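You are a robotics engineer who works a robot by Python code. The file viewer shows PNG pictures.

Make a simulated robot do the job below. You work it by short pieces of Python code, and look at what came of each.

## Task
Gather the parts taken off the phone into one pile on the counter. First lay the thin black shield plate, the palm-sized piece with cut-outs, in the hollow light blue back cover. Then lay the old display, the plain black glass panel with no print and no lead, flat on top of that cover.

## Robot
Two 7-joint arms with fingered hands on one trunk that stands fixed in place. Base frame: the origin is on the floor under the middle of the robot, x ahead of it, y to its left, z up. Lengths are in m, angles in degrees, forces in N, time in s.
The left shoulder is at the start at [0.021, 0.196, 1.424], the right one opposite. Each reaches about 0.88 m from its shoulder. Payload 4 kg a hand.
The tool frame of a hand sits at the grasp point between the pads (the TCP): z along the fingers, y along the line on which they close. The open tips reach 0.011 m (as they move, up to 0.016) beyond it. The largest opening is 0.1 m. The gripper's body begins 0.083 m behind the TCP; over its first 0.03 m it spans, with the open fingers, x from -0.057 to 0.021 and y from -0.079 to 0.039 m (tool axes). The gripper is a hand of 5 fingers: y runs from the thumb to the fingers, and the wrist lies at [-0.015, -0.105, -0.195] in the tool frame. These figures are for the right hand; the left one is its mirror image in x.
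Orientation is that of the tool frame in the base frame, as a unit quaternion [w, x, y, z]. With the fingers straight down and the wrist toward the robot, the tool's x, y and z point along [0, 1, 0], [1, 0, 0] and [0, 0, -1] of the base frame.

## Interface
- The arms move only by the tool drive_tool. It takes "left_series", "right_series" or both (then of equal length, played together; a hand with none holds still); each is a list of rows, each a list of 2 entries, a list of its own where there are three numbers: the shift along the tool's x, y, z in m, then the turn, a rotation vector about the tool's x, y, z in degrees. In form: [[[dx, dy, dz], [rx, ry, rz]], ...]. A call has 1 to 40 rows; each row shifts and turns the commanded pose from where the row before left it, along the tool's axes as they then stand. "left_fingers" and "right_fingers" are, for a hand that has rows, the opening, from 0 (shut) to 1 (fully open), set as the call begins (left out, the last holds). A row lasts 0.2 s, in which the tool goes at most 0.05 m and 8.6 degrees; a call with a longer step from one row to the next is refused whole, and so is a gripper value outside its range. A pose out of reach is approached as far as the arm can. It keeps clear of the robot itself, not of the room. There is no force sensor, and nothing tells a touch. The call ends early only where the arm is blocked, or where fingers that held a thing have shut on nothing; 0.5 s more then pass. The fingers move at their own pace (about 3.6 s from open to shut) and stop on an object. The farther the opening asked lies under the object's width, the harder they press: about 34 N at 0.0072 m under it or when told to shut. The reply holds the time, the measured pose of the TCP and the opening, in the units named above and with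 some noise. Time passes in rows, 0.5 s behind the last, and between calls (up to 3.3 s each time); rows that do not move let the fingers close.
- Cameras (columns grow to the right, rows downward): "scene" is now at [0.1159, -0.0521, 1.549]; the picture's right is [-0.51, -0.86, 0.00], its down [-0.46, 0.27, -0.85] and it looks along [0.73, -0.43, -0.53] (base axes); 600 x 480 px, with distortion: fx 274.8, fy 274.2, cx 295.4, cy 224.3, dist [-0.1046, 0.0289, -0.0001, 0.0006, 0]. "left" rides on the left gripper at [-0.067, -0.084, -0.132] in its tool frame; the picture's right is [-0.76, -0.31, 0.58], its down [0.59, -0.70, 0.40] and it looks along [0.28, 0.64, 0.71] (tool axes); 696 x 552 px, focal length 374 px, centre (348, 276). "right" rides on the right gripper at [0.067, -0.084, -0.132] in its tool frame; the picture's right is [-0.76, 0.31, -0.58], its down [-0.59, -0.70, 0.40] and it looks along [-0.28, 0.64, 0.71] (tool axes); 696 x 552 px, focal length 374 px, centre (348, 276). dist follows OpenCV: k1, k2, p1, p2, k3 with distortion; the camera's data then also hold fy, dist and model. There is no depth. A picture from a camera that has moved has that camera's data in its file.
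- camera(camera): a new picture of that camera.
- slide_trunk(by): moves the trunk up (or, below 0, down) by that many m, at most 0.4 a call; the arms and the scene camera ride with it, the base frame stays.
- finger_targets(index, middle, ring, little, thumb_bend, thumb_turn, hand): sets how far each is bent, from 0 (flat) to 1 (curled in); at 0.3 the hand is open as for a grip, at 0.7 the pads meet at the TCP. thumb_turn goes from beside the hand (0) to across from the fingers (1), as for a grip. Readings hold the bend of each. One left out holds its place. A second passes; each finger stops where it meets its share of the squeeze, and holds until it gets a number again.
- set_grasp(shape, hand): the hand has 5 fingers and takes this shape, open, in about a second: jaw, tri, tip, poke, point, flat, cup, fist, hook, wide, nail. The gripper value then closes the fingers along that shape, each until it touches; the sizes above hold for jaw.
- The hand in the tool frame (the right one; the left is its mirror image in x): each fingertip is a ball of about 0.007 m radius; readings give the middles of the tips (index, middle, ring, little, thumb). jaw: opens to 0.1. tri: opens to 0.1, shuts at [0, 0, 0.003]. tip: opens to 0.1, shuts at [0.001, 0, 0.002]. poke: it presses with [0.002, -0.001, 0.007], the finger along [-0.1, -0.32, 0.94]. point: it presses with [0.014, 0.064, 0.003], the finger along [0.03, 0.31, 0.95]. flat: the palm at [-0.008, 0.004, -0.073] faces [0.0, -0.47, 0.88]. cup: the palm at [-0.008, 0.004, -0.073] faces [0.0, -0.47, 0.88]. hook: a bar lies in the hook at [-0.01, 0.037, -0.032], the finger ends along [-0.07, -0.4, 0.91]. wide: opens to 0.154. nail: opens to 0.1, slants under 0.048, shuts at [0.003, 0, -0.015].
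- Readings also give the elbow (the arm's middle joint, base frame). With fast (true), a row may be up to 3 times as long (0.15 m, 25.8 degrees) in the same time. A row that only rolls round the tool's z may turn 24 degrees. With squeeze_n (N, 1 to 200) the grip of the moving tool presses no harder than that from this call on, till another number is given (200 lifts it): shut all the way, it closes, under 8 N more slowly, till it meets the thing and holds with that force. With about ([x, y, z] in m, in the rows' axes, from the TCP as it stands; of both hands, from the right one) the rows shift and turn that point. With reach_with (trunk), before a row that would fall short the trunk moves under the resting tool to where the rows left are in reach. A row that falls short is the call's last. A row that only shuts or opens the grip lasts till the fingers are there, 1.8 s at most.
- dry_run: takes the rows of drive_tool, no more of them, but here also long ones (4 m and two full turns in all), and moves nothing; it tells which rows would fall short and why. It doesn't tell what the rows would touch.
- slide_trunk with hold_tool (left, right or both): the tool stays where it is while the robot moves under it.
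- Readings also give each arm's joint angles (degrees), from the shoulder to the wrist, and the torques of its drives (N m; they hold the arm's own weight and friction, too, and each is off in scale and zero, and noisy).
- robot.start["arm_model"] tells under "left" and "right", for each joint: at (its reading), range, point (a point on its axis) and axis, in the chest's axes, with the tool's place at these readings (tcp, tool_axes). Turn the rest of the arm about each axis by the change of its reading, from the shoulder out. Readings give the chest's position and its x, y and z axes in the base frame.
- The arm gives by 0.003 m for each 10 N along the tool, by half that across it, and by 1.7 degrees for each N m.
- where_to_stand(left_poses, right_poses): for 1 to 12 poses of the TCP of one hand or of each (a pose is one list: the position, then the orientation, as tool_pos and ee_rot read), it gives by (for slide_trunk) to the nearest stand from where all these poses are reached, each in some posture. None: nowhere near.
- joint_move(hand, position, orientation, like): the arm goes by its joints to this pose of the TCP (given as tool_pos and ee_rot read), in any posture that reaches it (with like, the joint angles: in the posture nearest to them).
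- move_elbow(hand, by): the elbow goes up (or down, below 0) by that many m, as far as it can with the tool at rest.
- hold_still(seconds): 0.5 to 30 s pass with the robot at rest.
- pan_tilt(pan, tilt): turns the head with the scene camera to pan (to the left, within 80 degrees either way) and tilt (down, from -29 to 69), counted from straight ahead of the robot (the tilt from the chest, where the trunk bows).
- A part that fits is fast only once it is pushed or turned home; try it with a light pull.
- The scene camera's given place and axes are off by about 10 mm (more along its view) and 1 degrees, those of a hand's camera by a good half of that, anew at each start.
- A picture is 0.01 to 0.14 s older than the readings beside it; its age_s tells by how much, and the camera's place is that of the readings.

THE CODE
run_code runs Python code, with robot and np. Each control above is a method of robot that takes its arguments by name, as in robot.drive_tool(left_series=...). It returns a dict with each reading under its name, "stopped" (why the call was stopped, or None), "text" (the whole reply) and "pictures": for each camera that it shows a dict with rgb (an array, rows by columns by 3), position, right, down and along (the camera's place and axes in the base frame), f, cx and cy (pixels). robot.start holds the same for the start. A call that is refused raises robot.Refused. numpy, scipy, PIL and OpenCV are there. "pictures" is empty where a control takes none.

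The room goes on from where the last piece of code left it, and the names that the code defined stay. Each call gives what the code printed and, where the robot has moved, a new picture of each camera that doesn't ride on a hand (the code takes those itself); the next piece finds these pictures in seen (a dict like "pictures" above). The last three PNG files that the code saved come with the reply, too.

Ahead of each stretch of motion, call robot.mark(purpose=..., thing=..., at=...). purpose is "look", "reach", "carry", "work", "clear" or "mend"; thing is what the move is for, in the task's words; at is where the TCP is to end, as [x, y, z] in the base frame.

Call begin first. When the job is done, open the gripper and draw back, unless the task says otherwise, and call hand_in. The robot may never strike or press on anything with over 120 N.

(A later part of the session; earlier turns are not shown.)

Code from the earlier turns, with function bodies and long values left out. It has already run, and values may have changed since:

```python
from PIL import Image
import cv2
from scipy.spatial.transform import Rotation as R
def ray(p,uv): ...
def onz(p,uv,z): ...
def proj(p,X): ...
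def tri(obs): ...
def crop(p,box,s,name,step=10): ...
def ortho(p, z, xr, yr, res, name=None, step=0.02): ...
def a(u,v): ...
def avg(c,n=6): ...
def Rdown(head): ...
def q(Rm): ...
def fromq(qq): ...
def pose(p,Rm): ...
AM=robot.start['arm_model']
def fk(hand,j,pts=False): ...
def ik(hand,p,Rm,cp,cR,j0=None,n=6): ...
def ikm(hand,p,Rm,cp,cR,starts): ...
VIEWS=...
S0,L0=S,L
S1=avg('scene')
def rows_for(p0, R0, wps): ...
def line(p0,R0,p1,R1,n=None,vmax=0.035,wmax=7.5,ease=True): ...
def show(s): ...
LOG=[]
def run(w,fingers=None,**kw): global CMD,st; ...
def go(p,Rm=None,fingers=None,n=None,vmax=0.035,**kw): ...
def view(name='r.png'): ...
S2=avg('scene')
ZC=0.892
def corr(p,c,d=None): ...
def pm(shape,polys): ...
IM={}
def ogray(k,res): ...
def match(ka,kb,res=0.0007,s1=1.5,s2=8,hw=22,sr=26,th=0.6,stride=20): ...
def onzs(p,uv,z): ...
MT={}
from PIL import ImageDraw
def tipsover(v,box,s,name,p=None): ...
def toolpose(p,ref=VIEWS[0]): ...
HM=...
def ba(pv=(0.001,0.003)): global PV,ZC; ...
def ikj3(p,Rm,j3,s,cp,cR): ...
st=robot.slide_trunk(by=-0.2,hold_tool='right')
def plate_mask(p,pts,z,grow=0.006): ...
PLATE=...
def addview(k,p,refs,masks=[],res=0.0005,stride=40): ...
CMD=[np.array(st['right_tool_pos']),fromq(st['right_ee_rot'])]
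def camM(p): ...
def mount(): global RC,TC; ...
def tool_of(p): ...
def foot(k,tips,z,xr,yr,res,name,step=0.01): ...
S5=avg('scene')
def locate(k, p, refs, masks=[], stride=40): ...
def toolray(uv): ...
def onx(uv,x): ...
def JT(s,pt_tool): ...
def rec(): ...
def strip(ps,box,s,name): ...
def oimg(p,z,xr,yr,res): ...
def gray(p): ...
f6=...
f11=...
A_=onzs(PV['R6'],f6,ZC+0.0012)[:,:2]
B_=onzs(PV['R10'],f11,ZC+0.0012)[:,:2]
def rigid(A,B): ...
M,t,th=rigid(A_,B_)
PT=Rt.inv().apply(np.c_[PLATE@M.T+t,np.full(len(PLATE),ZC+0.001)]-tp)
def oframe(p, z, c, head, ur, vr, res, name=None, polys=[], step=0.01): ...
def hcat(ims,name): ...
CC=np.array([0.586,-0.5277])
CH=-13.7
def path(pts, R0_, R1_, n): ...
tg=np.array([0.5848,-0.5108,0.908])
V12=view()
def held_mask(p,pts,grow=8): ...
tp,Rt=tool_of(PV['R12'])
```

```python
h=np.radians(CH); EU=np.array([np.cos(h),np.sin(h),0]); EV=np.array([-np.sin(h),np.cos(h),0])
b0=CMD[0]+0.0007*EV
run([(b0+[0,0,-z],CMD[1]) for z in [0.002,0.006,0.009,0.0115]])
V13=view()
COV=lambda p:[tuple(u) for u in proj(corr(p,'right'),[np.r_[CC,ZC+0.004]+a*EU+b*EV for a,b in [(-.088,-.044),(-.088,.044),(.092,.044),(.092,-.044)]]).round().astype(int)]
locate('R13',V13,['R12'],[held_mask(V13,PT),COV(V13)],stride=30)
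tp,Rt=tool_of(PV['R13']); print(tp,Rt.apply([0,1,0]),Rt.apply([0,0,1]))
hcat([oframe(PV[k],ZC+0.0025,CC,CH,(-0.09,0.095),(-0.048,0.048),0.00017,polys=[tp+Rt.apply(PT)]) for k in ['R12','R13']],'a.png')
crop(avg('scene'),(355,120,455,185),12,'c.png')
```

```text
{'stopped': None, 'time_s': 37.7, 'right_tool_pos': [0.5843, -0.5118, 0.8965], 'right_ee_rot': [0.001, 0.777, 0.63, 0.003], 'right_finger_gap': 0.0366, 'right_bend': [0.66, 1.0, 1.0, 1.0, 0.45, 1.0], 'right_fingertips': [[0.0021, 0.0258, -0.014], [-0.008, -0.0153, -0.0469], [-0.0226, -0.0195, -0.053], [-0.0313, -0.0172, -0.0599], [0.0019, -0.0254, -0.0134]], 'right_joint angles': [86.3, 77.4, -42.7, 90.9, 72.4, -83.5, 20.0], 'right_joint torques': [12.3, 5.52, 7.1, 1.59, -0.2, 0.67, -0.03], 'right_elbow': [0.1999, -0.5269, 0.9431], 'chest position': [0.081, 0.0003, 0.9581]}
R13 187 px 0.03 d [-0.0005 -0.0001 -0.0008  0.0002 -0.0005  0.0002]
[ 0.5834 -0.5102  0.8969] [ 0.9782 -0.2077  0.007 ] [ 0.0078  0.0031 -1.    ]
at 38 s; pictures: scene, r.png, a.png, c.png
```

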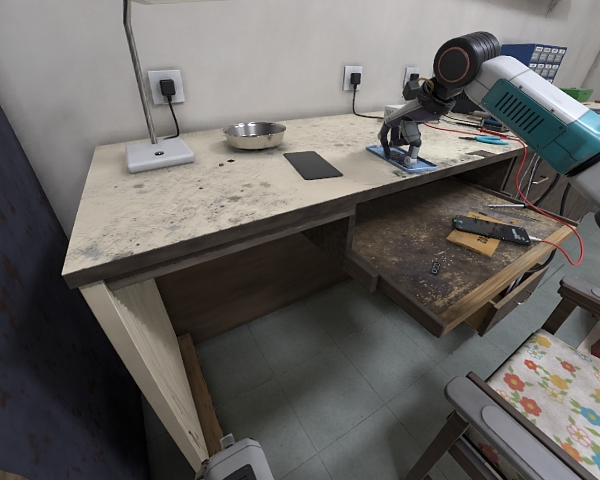

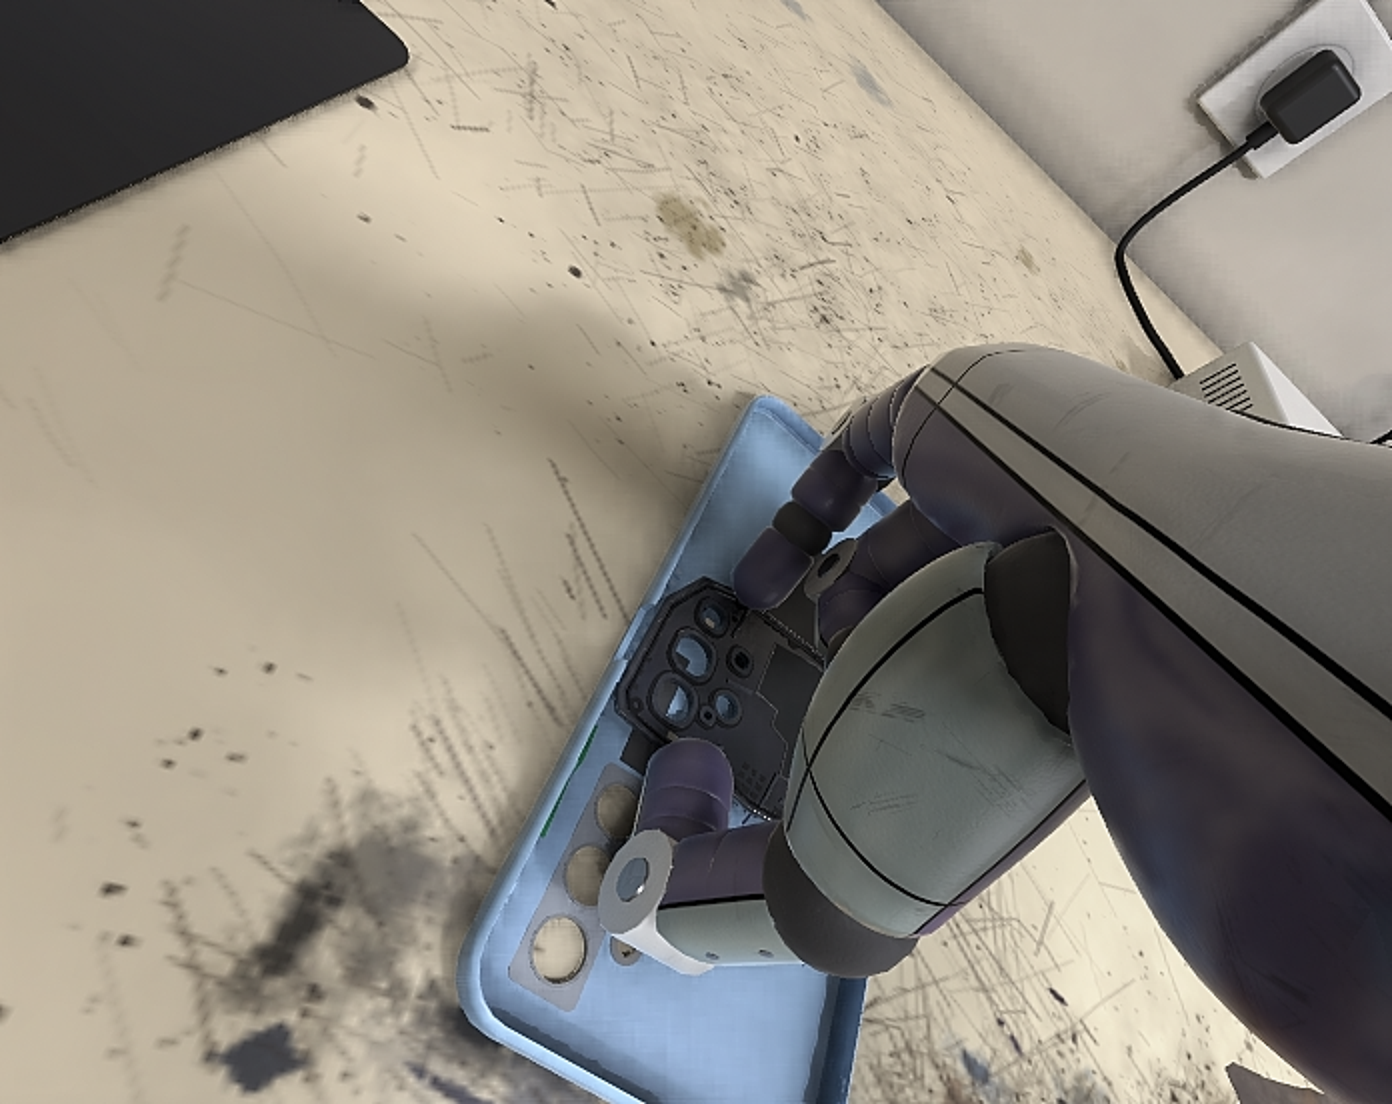

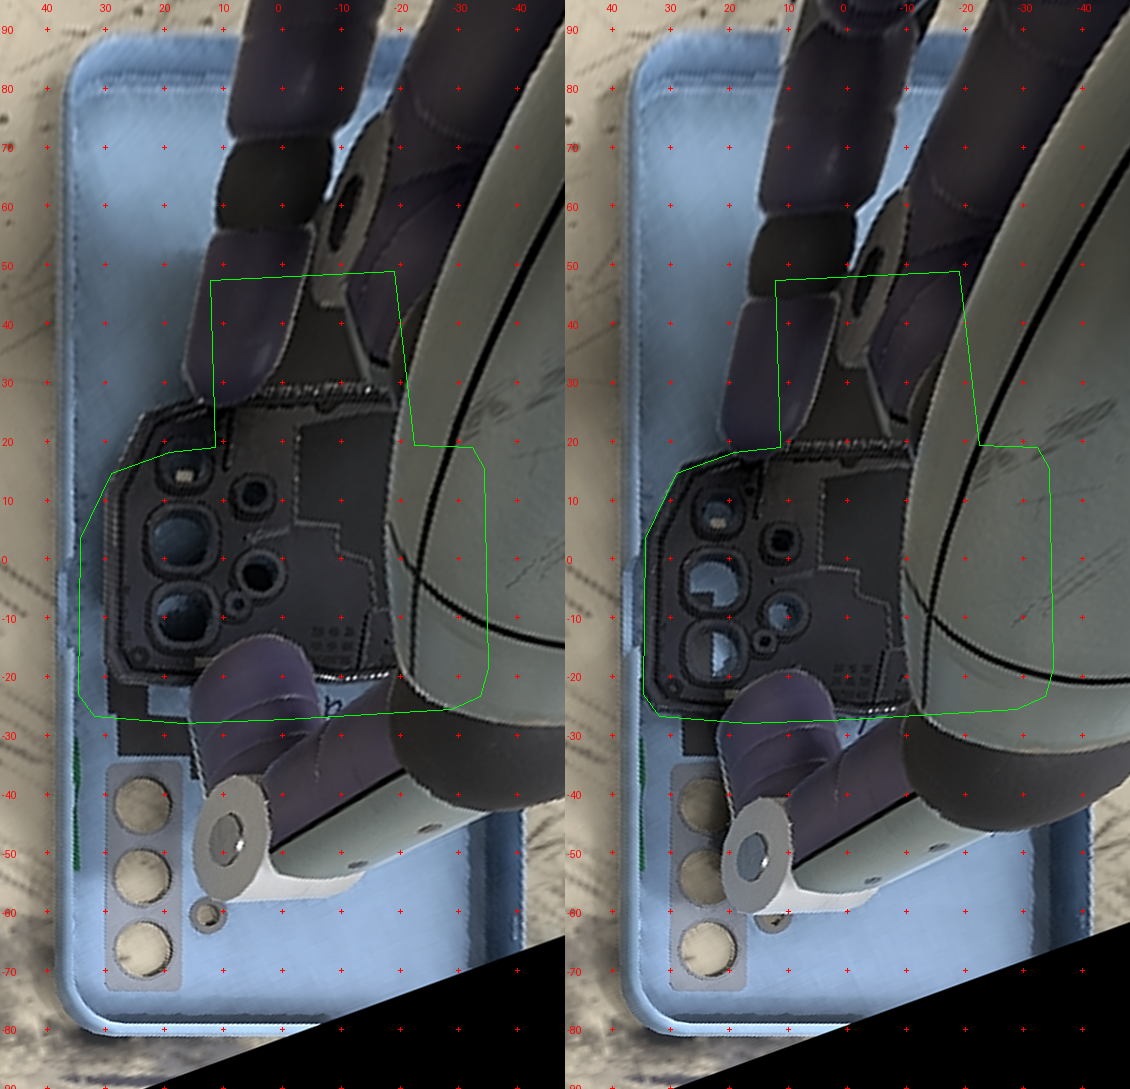

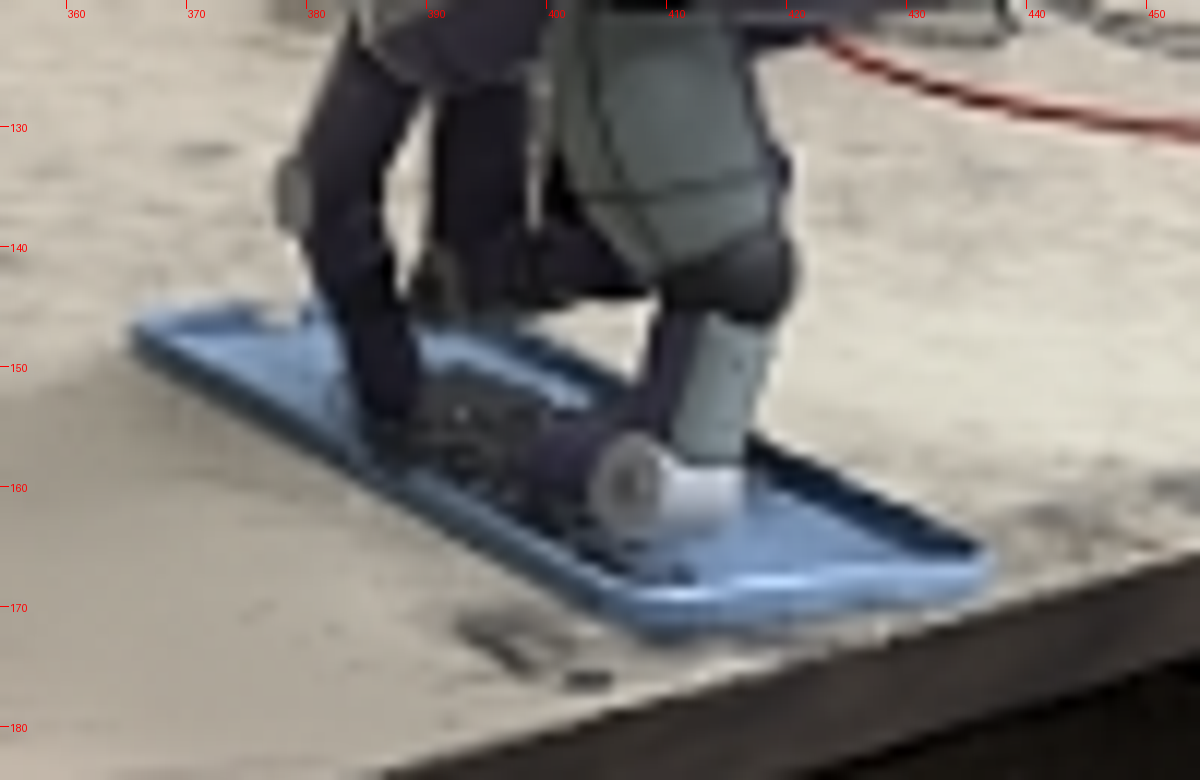

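```python
b0=CMD[0].copy()
robot.mark(purpose='clear',thing='shield plate',at=(b0+[0,0,0.04]).tolist())
run([(b0+[0,0,z],CMD[1]) for z in [0,0,0,0.003,0.012,0.027,0.04]],fingers=0.45)
V14=view()
locate('R14',V14,['R12'],[COV(V14)],stride=30)
hcat([oframe(PV[k],ZC+0.0025,CC,CH,(-0.09,0.095),(-0.048,0.048),0.00017,polys=[tp+Rt.apply(PT)]) for k in ['R13','R14']],'a.png')
S6=avg('scene'); crop(S6,(355,120,455,185),12,'c.png')
DC=np.array([0.649,-0.342]); DH=-13.3
hcat([oframe(p,ZC,DC,DH,(-0.095,0.095),(-0.048,0.048),0.0002) for p in [PV['R0'],PV['L0'],PV['R14'],corr(S6,'scene')]],'b.png')
```

```text
{'stopped': None, 'time_s': 40.3, 'right_tool_pos': [0.5845, -0.511, 0.9389], 'right_ee_rot': [0.001, 0.777, 0.63, 0.003], 'right_finger_gap': 0.0449, 'right_bend': [0.6, 0.91, 0.94, 0.96, 0.42, 1.0], 'right_fingertips': [[0.0018, 0.0303, -0.0144], [-0.0088, -0.0122, -0.0316], [-0.0244, -0.0171, -0.0412], [-0.0344, -0.0169, -0.0485], [0.0012, -0.0296, -0.0122]], 'right_joint angles': [92.3, 73.5, -40.8, 87.4, 70.5, -90.8, 17.8], 'right_joint torques': [12.47, 3.79, 6.22, 1.96, -0.22, 0.74, 0.0], 'right_elbow': [0.22, -0.5201, 0.9484], 'chest position': [0.081, 0.0003, 0.9581]}
R14 185 px 0.03 d [-0.0017  0.0002 -0.0004 -0.0007  0.0023 -0.001 ]
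at 40 s; pictures: scene, a.png, c.png, b.png
```

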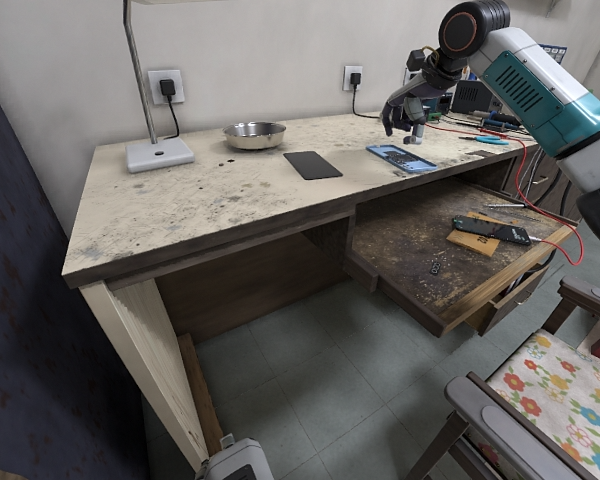

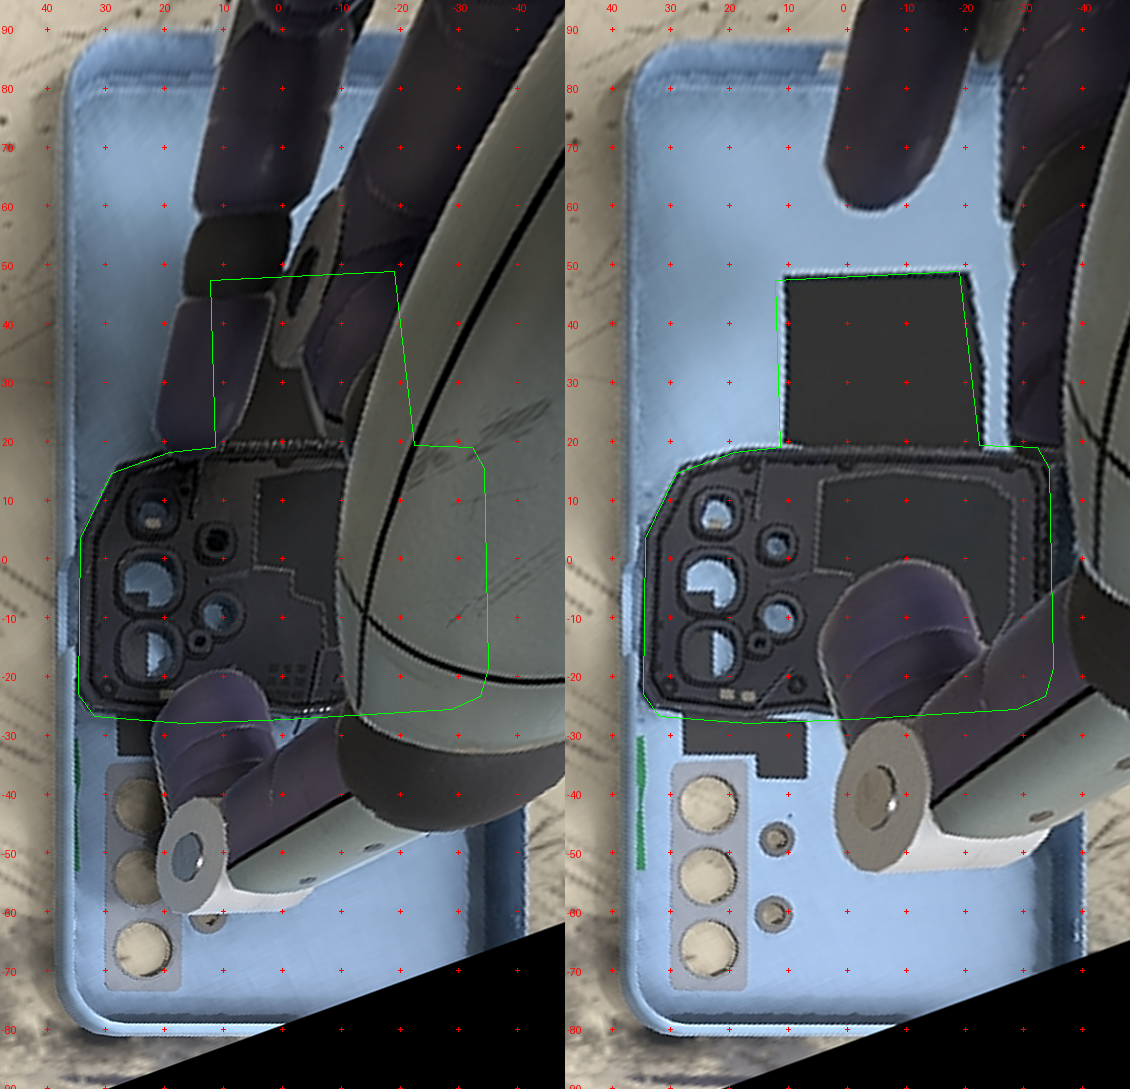

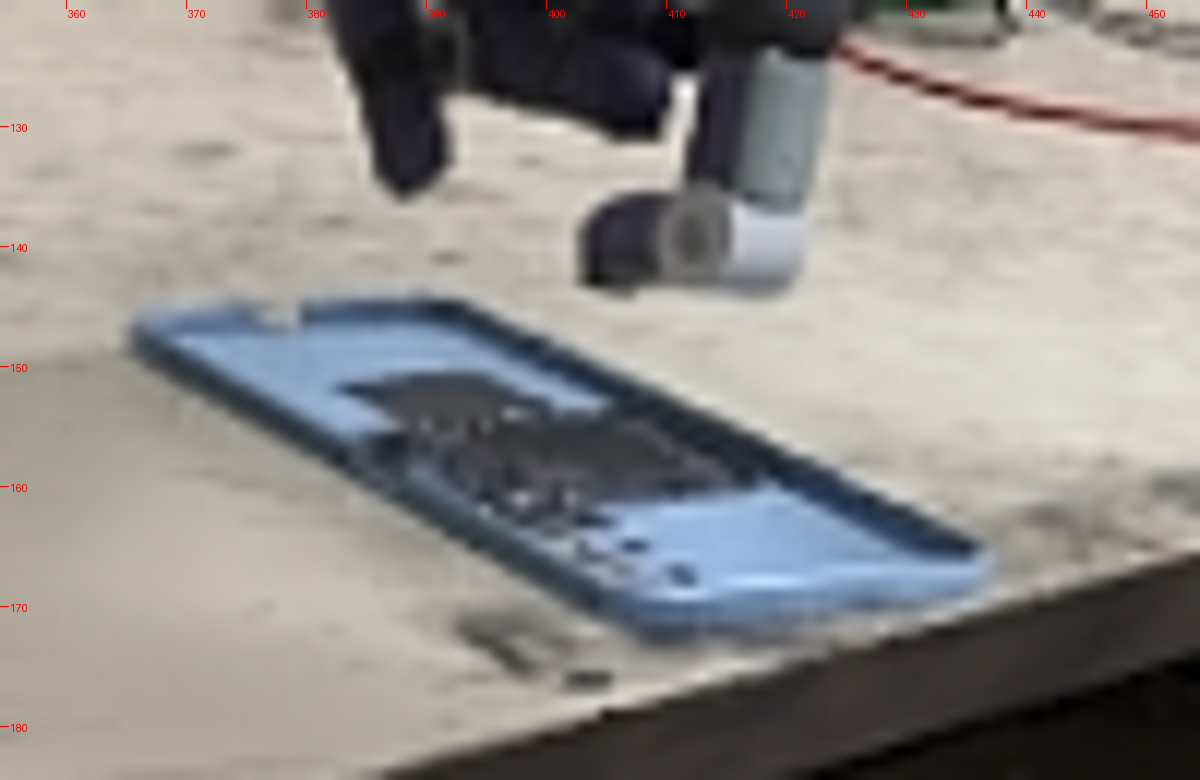

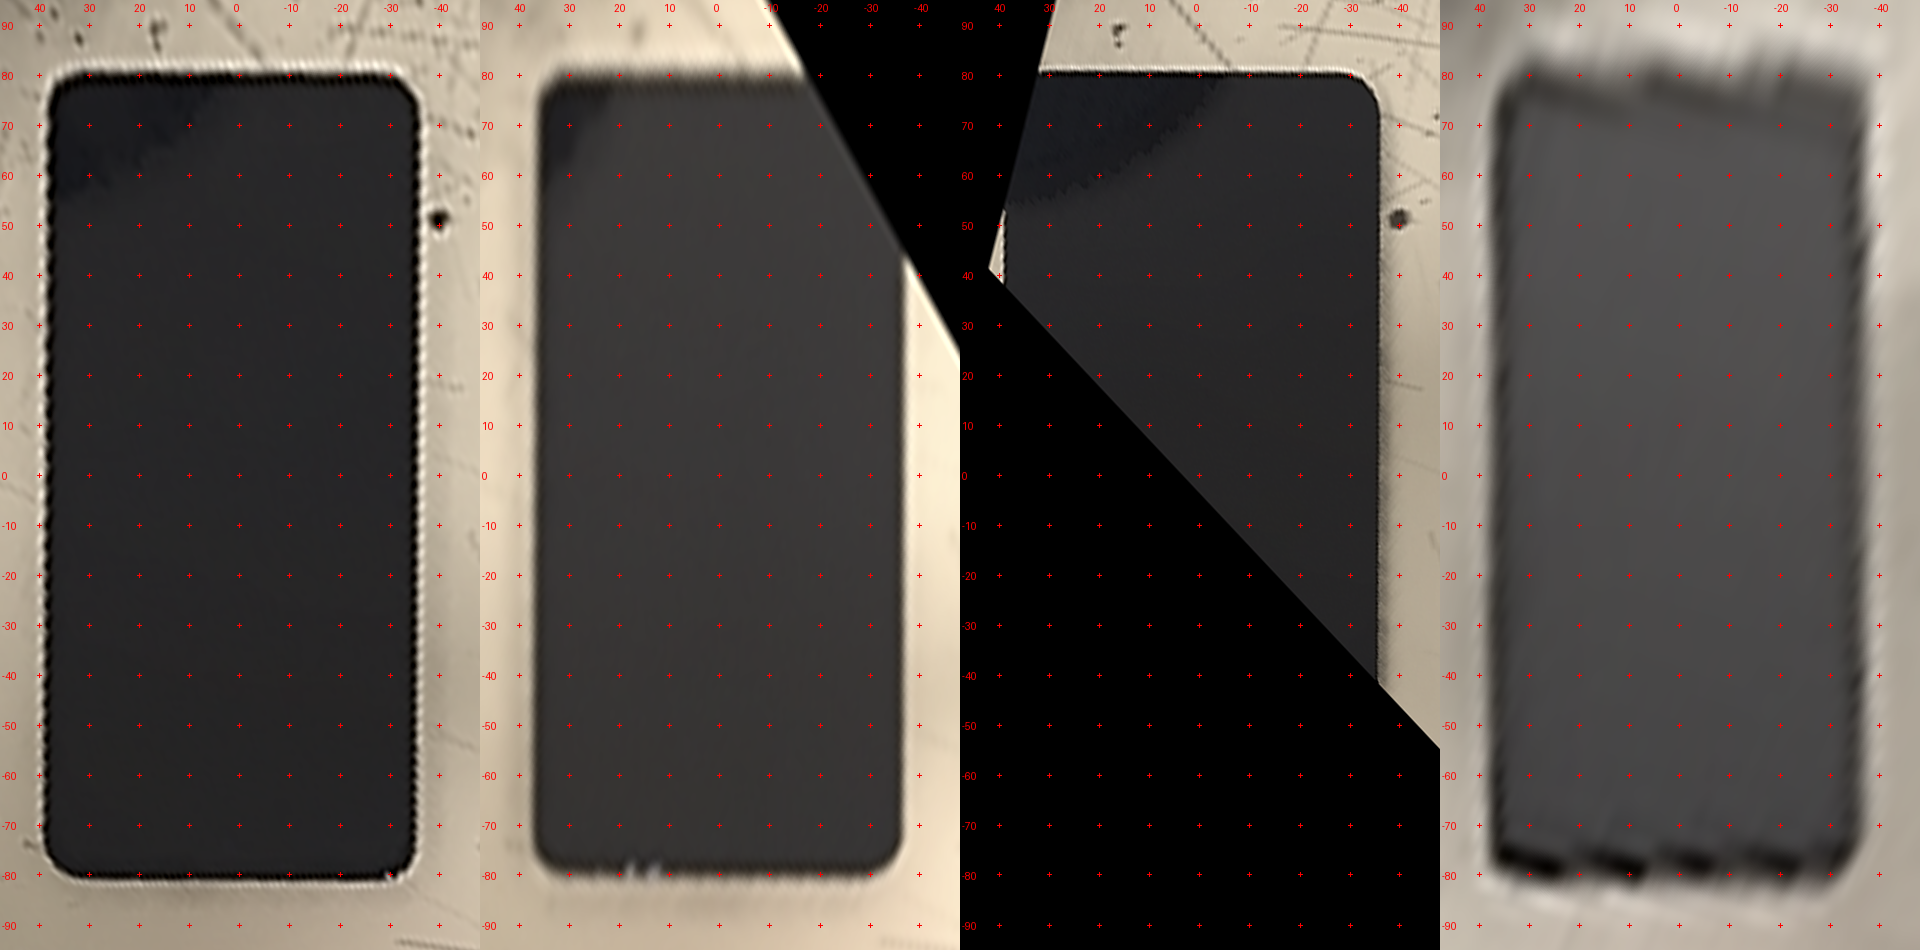

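```python
crop(S0,(160,195,290,295),8,'a.png'); crop(S1,(135,90,290,225),7,'b.png')
print('lamp tip',tri([(PV['S0'],(255,229)),(PV['S1'],(251,116))]))
print('lamp root',tri([(PV['S0'],(181,229)),(PV['S1'],(181,116))]))
print('bowl near rim',tri([(PV['S0'],(233,265)),(PV['S1'],(224,194))]),tri([(PV['S0'],(276,263)),(PV['S1'],(277,192))]))
dg=np.array([0.6485,-0.3412,0.914]); Rd=Rdown(-103.2)
w=path([CMD[0],CMD[0]+[0.015,0.04,0.015],dg+[-0.005,-0.02,0.04],dg],CMD[1],Rd,15)
print(robot.dry_run(right_series=rows_for(CMD[0],CMD[1],w))['text'])
cp=np.array(st['chest position']); cR=np.array(st['chest axes']).T
for e,j in ikm('right',dg,Rd,cp,cR,[st['right_joint angles']]):
    print(e,j,(cp+fk('right',j,True)[2]@cR.T).round(3))
print('cam',dg+Rd.apply(TC))
```

```text
lamp tip (array([ 0.6783, -0.2606,  1.1769]), [0.0001, 0.0001])
lamp root (array([ 0.7488, -0.1149,  1.1854]), [0.0243, 0.0243])
bowl near rim (array([ 0.8493, -0.231 ,  0.9448]), [0.0012, 0.0012]) (array([ 0.7858, -0.3652,  0.9442]), [0.0006, 0.0006])
every row is in reach
right fingertips at the last pose, as now bent (base frame): [[0.643, -0.37, 0.928], [0.643, -0.327, 0.946], [0.629, -0.319, 0.955], [0.619, -0.318, 0.963], [0.657, -0.312, 0.927]]
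0.0 [ 142.   30. -131.   68.   97. -107.  125.] [[ 0.1   -0.125  0.953]
 [ 0.1   -0.196  0.953]
 [ 0.172 -0.247  1.006]
 [ 0.36  -0.347  1.121]
 [ 0.463 -0.326  1.13 ]
 [ 0.658 -0.236  1.111]
 [ 0.651 -0.268  1.067]]
cam [ 0.7293 -0.2722  1.044 ]
at 40 s; pictures: scene, a.png, b.png
```

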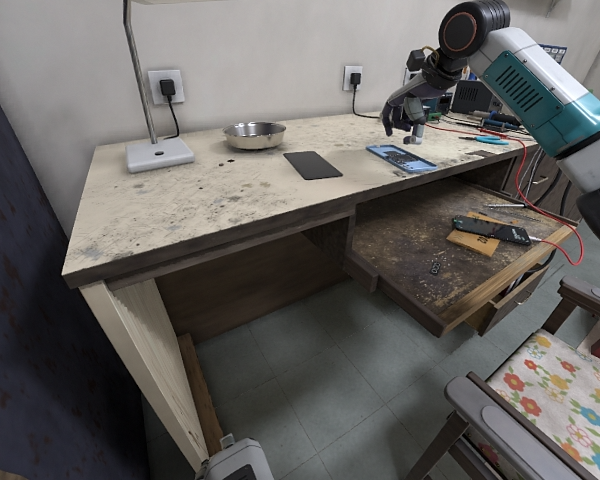

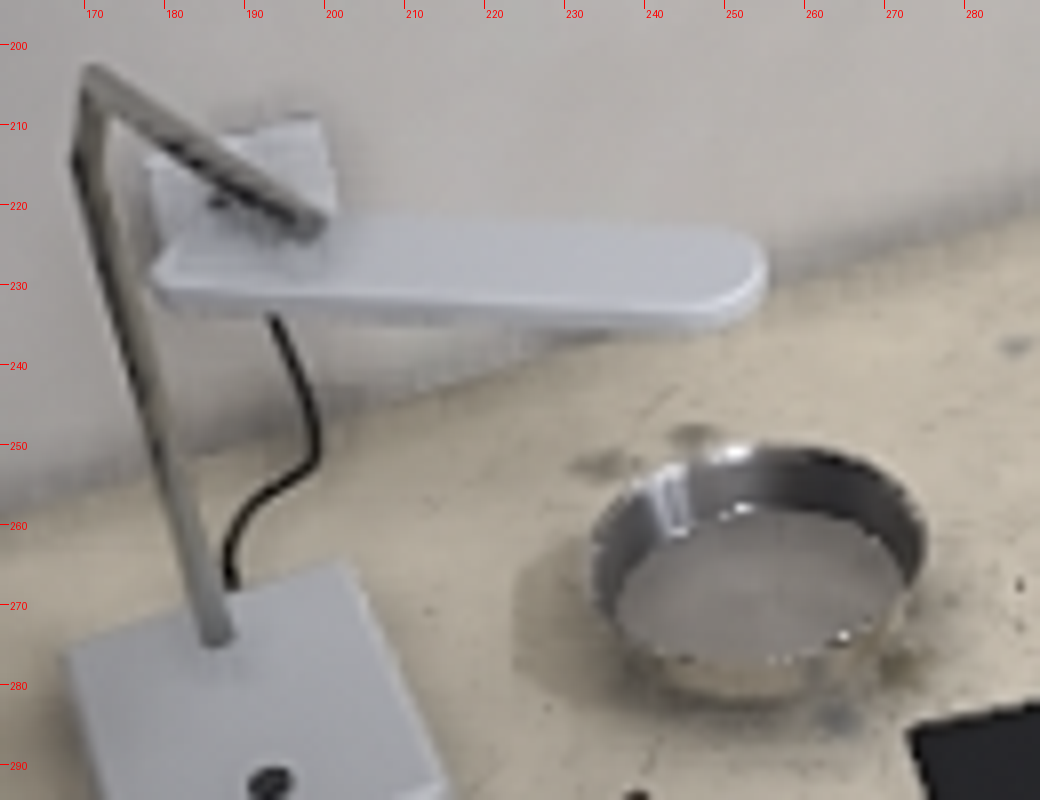

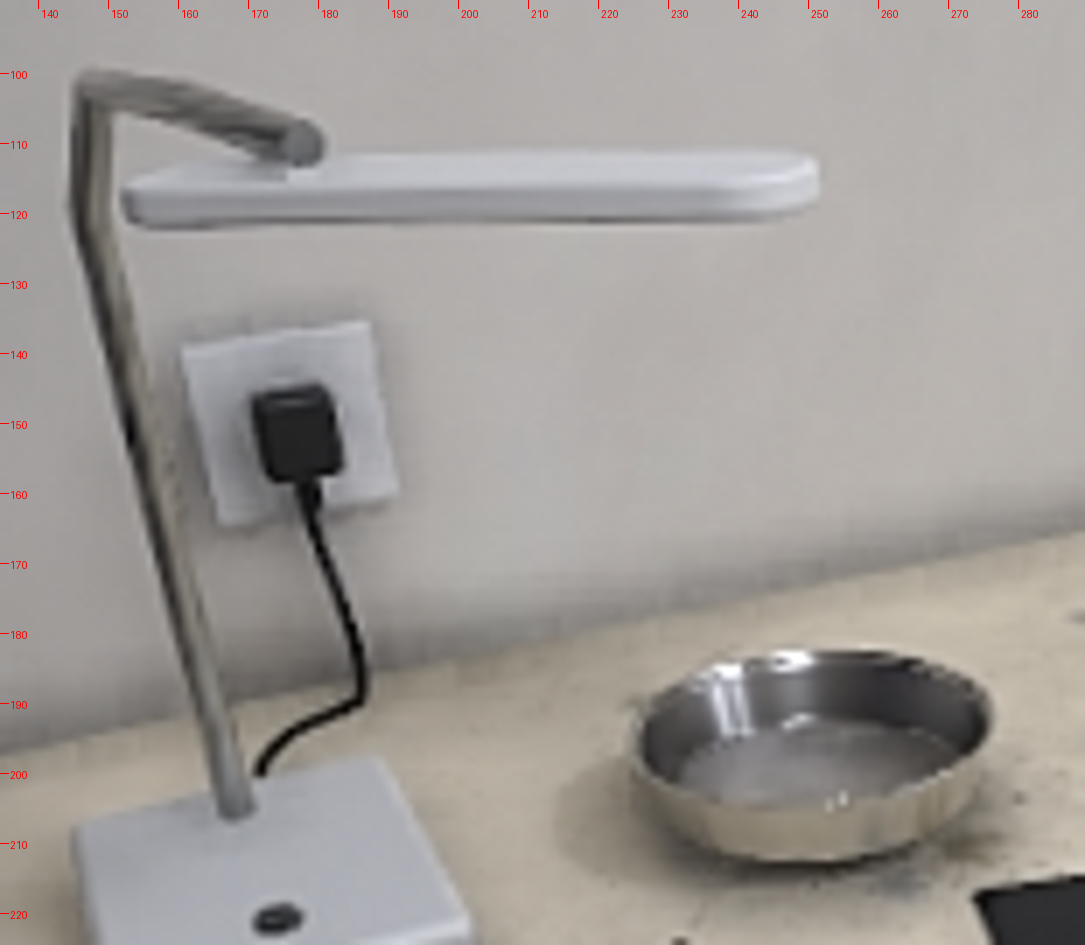

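```python
LAMP=onzs(PV['S0'],[(178.5,229),(185,221.5),(248,223),(254,225),(255,229),(252,232),(246,233),(181,230.5)],1.182); print(LAMP)
print(tri([(PV['S0'],(181,233)),(PV['S1'],(155,122))]),tri([(PV['S0'],(246,235.5)),(PV['S1'],(240,121.3))]))
def armgeo(j,cp,cR):
    m=AM['right']; Rm=np.eye(3); axs=[]
    for i in range(7):
        ax=np.array(m['axis'][i]); ax/=np.linalg.norm(ax); axs.append(cR@Rm@ax); Rm=Rm@R.from_rotvec(ax*np.radians(j[i]-m['at'][i])).as_matrix()
    return cp+fk('right',j,True)[2]@cR.T,np.array(axs)
def cyl(c,a,r,h0,h1,n=36,m=2):
    e1=np.cross(a,[0.3,0.2,0.9]); e1/=np.linalg.norm(e1); e2=np.cross(a,e1); t=np.linspace(0,2*np.pi,n)
    return [c+a*h+r*(np.outer(np.cos(t),e1)+np.outer(np.sin(t),e2)) for h in np.linspace(h0,h1,m)]
def overlay(Sx,s,box,sc):
    p=corr(Sx,'scene'); crop(p,box,sc,'/tmp/t.bmp'); im=Image.open('/tmp/t.bmp').copy(); d=ImageDraw.Draw(im)
    pts,axs=armgeo(s['right_joint angles'],np.array(s['chest position']),np.array(s['chest axes']).T)
    for c in cyl(pts[5],axs[5],0.038,-0.038,0.038): d.line([tuple((u-box[:2]+.5)*sc) for u in proj(p,c)],fill=(0,255,0))
    return im
s5=[s for s in LOG if abs(s['time_s']-23.4)<0.05][0]; s2=LOG[0]
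hcat([overlay(S6,st,(390,0,520,130),5),overlay(S5,s5,(370,10,490,140),5),overlay(S2,s2,(350,70,470,200),5)],'a.png')
for p,hd in [([0.648,-0.341,0.905],76.7),([0.586,-0.5275,0.912],76.7),([0.576,-0.525,0.912],76.7)]:
    print(ikm('right',p,Rdown(hd),cp,cR,[st['right_joint angles'],[100,40,-40,50,100,-70,-70]]))
w=[([0.648,-0.341,0.915],Rdown(76.7)),([0.648,-0.341,0.9],Rdown(76.7)),([0.648,-0.341,0.925],Rdown(76.7))]
print(robot.dry_run(right_series=rows_for(CMD[0],CMD[1],w+[([0.586,-0.5275,0.92],Rdown(76.7)),([0.586,-0.5275,0.91],Rdown(76.7))]))['text'])
print(robot.dry_run(right_series=rows_for(CMD[0],CMD[1],w+[([0.61,-0.44,0.93],Rdown(-13)),([0.586,-0.5275,0.92],Rdown(-103)),([0.586,-0.5275,0.91],Rdown(-103))]))['text'])
```

```text
[[ 0.7702 -0.0866  1.182 ]
 [ 0.8004 -0.1092  1.182 ]
 [ 0.7071 -0.2536  1.182 ]
 [ 0.6899 -0.2633  1.182 ]
 [ 0.6707 -0.2579  1.182 ]
 [ 0.6616 -0.2459  1.182 ]
 [ 0.6649 -0.2312  1.182 ]
 [ 0.7595 -0.091   1.182 ]]
(array([ 0.7639, -0.0895,  1.1723]), [0.0002, 0.0002]) (array([ 0.6702, -0.2332,  1.1709]), [0.0009, 0.0009])
[(np.float64(0.0), array([124.,  51., -96.,  56., 130., -90., -68.])), (np.float64(0.0), array([124.,  51., -96.,  56., 130., -90., -68.]))]
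[(np.float64(1.6), array([ 125.,   46., -107.,   11.,  132., -114., -101.])), (np.float64(1.6), array([ 126.,   46., -112.,   11.,  137., -114., -102.]))]
[(np.float64(0.0), array([ 132.,   53., -120.,   27.,  142., -108.,  -96.])), (np.float64(0.0), array([ 132.,   53., -120.,   27.,  142., -108.,  -96.]))]
right hand would fall short: row 4, 5 (row 4: joint 6 at its end (1 is at the shoulder); short by 0.021 m and 0.0 degrees; another posture of the arm reaches the last pose; with reach_with the robot looks for a place from which the rows are in reach)
right fingertips at the last pose, as now bent (base frame): [[0.592, -0.498, 0.924], [0.592, -0.541, 0.942], [0.605, -0.549, 0.951], [0.615, -0.551, 0.959], [0.577, -0.556, 0.923]]
every row is in reach
right fingertips at the last pose, as now bent (base frame): [[0.58, -0.557, 0.924], [0.58, -0.513, 0.942], [0.566, -0.505, 0.951], [0.556, -0.504, 0.959], [0.595, -0.498, 0.923]]
at 40 s; pictures: scene, a.png
```

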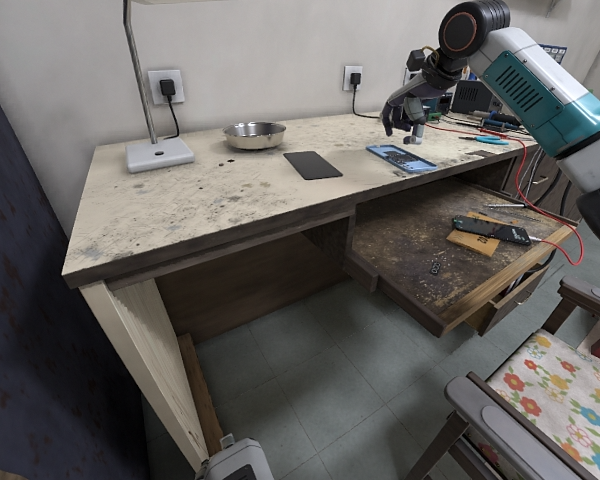

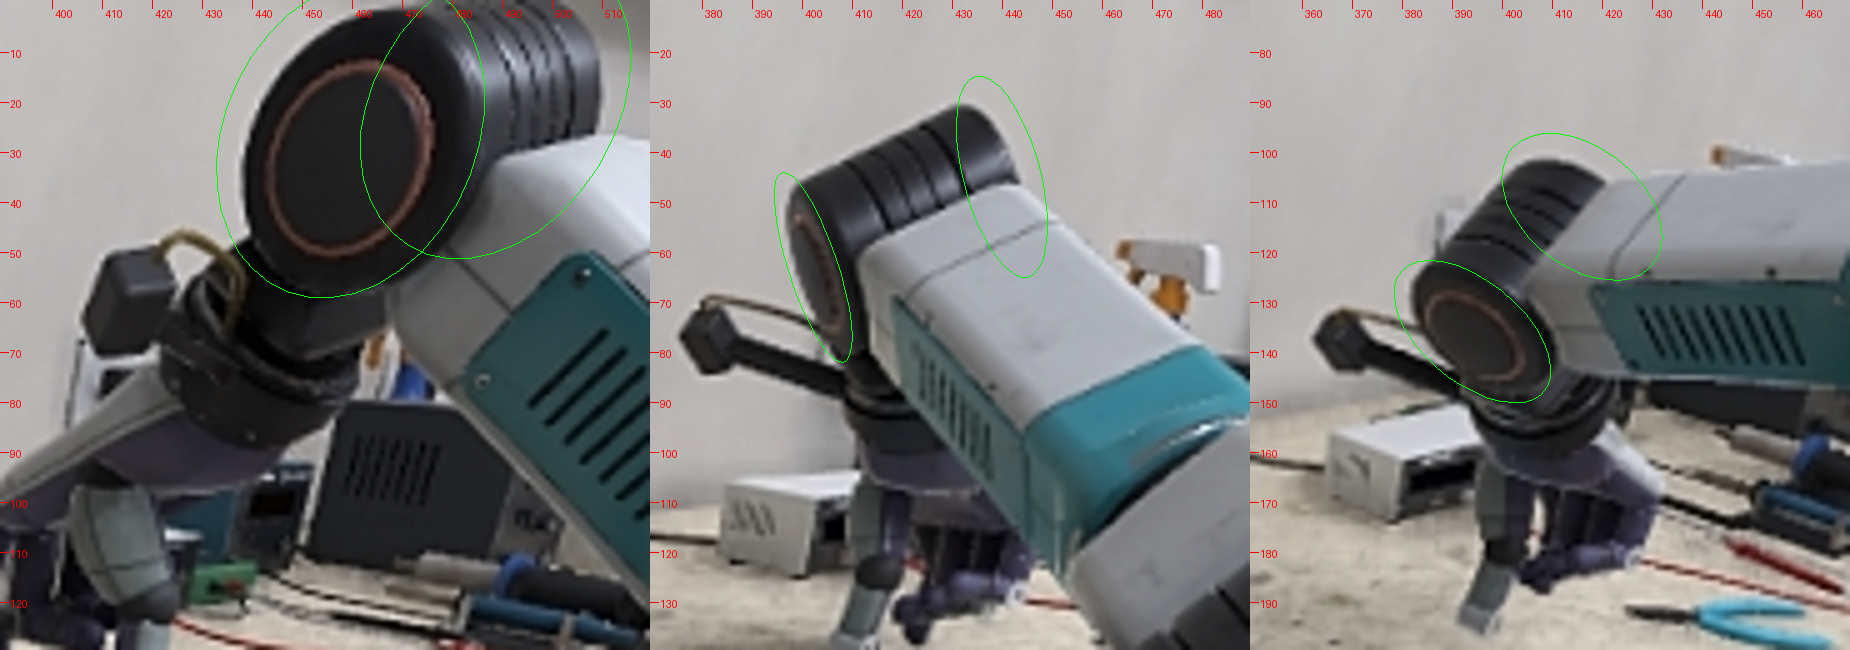

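```python
def lampdist(X):
    X=np.atleast_2d(X); po=(LAMP[:,:2]*1000).astype(np.float32)
    dh=np.array([max(0,-cv2.pointPolygonTest(po,(float(x[0]*1000),float(x[1]*1000)),True))/1000 for x in X])
    dz=np.maximum(0,np.maximum(1.170-X[:,2],X[:,2]-1.183)); return np.hypot(dh,dz)
def clear_j(j,cp,cR):
    pts,axs=armgeo(j,cp,cR); c=np.vstack(cyl(pts[5],axs[5],0.034,-0.037,0.037,m=5))
    seg=pts[5]+np.linspace(-0.037,0.037,9)[:,None]*axs[5]
    return round(lampdist(c).min(),4),round(lampdist(seg).min()-0.034,4),round(c[:,2].max(),4)
h=np.radians(DH); DU=np.array([np.cos(h),np.sin(h),0]); DV=np.array([-np.sin(h),np.cos(h),0]); D0=np.r_[DC,0]-0.001*DU+0.0006*DV
for du,dv,z in [(0,0,0.903),(0,0,0.912),(-0.008,0,0.912),(-0.03,0,0.92),(0,-0.03,0.915),(-0.02,-0.03,0.92),(-0.02,-0.06,0.93)]:
    e,j=ikm('right',D0+du*DU+dv*DV+[0,0,z],Rd,cp,cR,[st['right_joint angles']])[0]; print(du,dv,z,clear_j(j,cp,cR))
for du in [-0.008,-0.015,-0.022,-0.03]:
    a_=D0+du*DU; b_=np.r_[CC,0]+(du-0.002)*EU
    w=[(a_+[0,0,0.915],Rdown(76.7)),(a_+[0,0,0.9],Rdown(76.7)),(a_+[0,0,0.92],Rdown(76.7)),(b_+[0,0,0.917],Rdown(74.3)),(b_+[0,0,0.909],Rdown(74.3))]
    print(du,robot.dry_run(right_series=rows_for(CMD[0],CMD[1],w))['text'].split('\n')[0])
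```

```text
0 0 0.903 (np.float64(0.0248), np.float64(0.0213), np.float64(1.1453))
0 0 0.912 (np.float64(0.0145), np.float64(0.0102), np.float64(1.1555))
-0.008 0 0.912 (np.float64(0.0165), np.float64(0.0126), np.float64(1.1537))
-0.03 0 0.92 (np.float64(0.0161), np.float64(0.0098), np.float64(1.1606))
0 -0.03 0.915 (np.float64(0.0201), np.float64(0.0198), np.float64(1.16))
-0.02 -0.03 0.92 (np.float64(0.021), np.float64(0.0204), np.float64(1.1628))
-0.02 -0.06 0.93 (np.float64(0.0341), np.float64(0.0338), np.float64(1.1775))
-0.008 every row is in reach
-0.015 every row is in reach
-0.022 every row is in reach
-0.03 every row is in reach
at 40 s; pictures: scene
```

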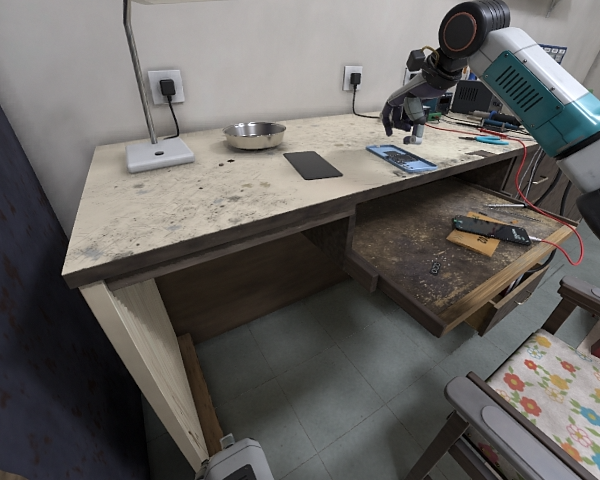

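```python
dg=D0-0.007*DU+[0.0008,0,0.9135]; Rd=Rdown(76.7)
robot.mark(purpose='reach',thing='old display',at=[float(dg[0]),float(dg[1]),0.902])
run(path([CMD[0],CMD[0]+[0.015,0.04,0.01],dg+[-0.005,-0.02,0.035],dg],CMD[1],Rd,15),fingers=0.61)
V15=view()
HM0=list(HM); HM=[(355,275),(400,205),(460,170),(696,170),(696,552),(330,552),(335,525),(285,495),(295,410),(325,390),(385,410),(385,305)]
def rect(c,eu,ev,hu,hv,z): return np.array([np.r_[c[:2],z]+a*hu*eu+b*hv*ev for a,b in [(-1,-1),(-1,1),(1,1),(1,-1)]])
def wmask(p,W): return [tuple(u) for u in proj(corr(p,'right'),W).round().astype(int)]
locate('R15',V15,['R12','R14','R0'],[wmask(V15,rect(D0,DU,DV,0.086,0.043,ZC))],stride=30)
def dshow(k,tips,name='a.png',z=None):
    tp,Rt=tool_of(PV[k]); W=tp+Rt.apply(tips[[0,4]]); yv=Rt.apply([0,1,0])
    print('tool',tp,'head',np.degrees(np.arctan2(yv[1],yv[0])).round(2),'tilt x,y down',-np.degrees(Rt.as_matrix()[2,:2]))
    print('tips u,v,h',np.c_[(W-D0)@DU,(W-D0)@DV,W[:,2]-ZC]); t=np.linspace(0,6.28,24)
    hcat([oframe(PV[k],ZC+zz,D0[:2],DH,(-0.095,0.095),(-0.06,0.06),0.00018,polys=[X[:2]+0.007*np.c_[np.cos(t),np.sin(t)] for X in W]) for zz in [0,0.0023]],name); return tp,Rt
tp,Rt=dshow('R15',VIEWS[-1]['tips'])
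S7=avg('scene'); crop(S7,(265,115,365,190),12,'c.png')
```

```text
{'stopped': None, 'time_s': 44.4, 'right_tool_pos': [0.6421, -0.3391, 0.9143], 'right_ee_rot': [0.002, 0.114, 0.993, -0.001], 'right_finger_gap': 0.0609, 'right_bend': [0.5, 0.91, 0.94, 0.96, 0.37, 1.0], 'right_fingertips': [[0.0, 0.0379, -0.005], [-0.0088, -0.0122, -0.0316], [-0.0244, -0.0171, -0.0412], [-0.0344, -0.0169, -0.0485], [-0.0002, -0.0382, -0.0049]], 'right_joint angles': [99.9, 44.8, -41.9, 57.4, 96.5, -108.1, -58.7], 'right_joint torques': [20.61, 0.9, 4.35, 3.44, 0.46, 0.29, -0.06], 'right_elbow': [0.3568, -0.4247, 0.95], 'chest position': [0.0792, -0.0006, 0.9565]}
R15 68 px 0.05 d [-0.0001  0.0002 -0.0004  0.0002  0.0018  0.0009]
tool [ 0.6396 -0.3386  0.9134] head 76.76 tilt x,y down [ 0.1293 -0.0187]
tips u,v,h [[-0.009   0.0385  0.0192]
 [-0.0087 -0.0376  0.0191]]
at 44 s; pictures: scene, r.png, a.png, c.png
```

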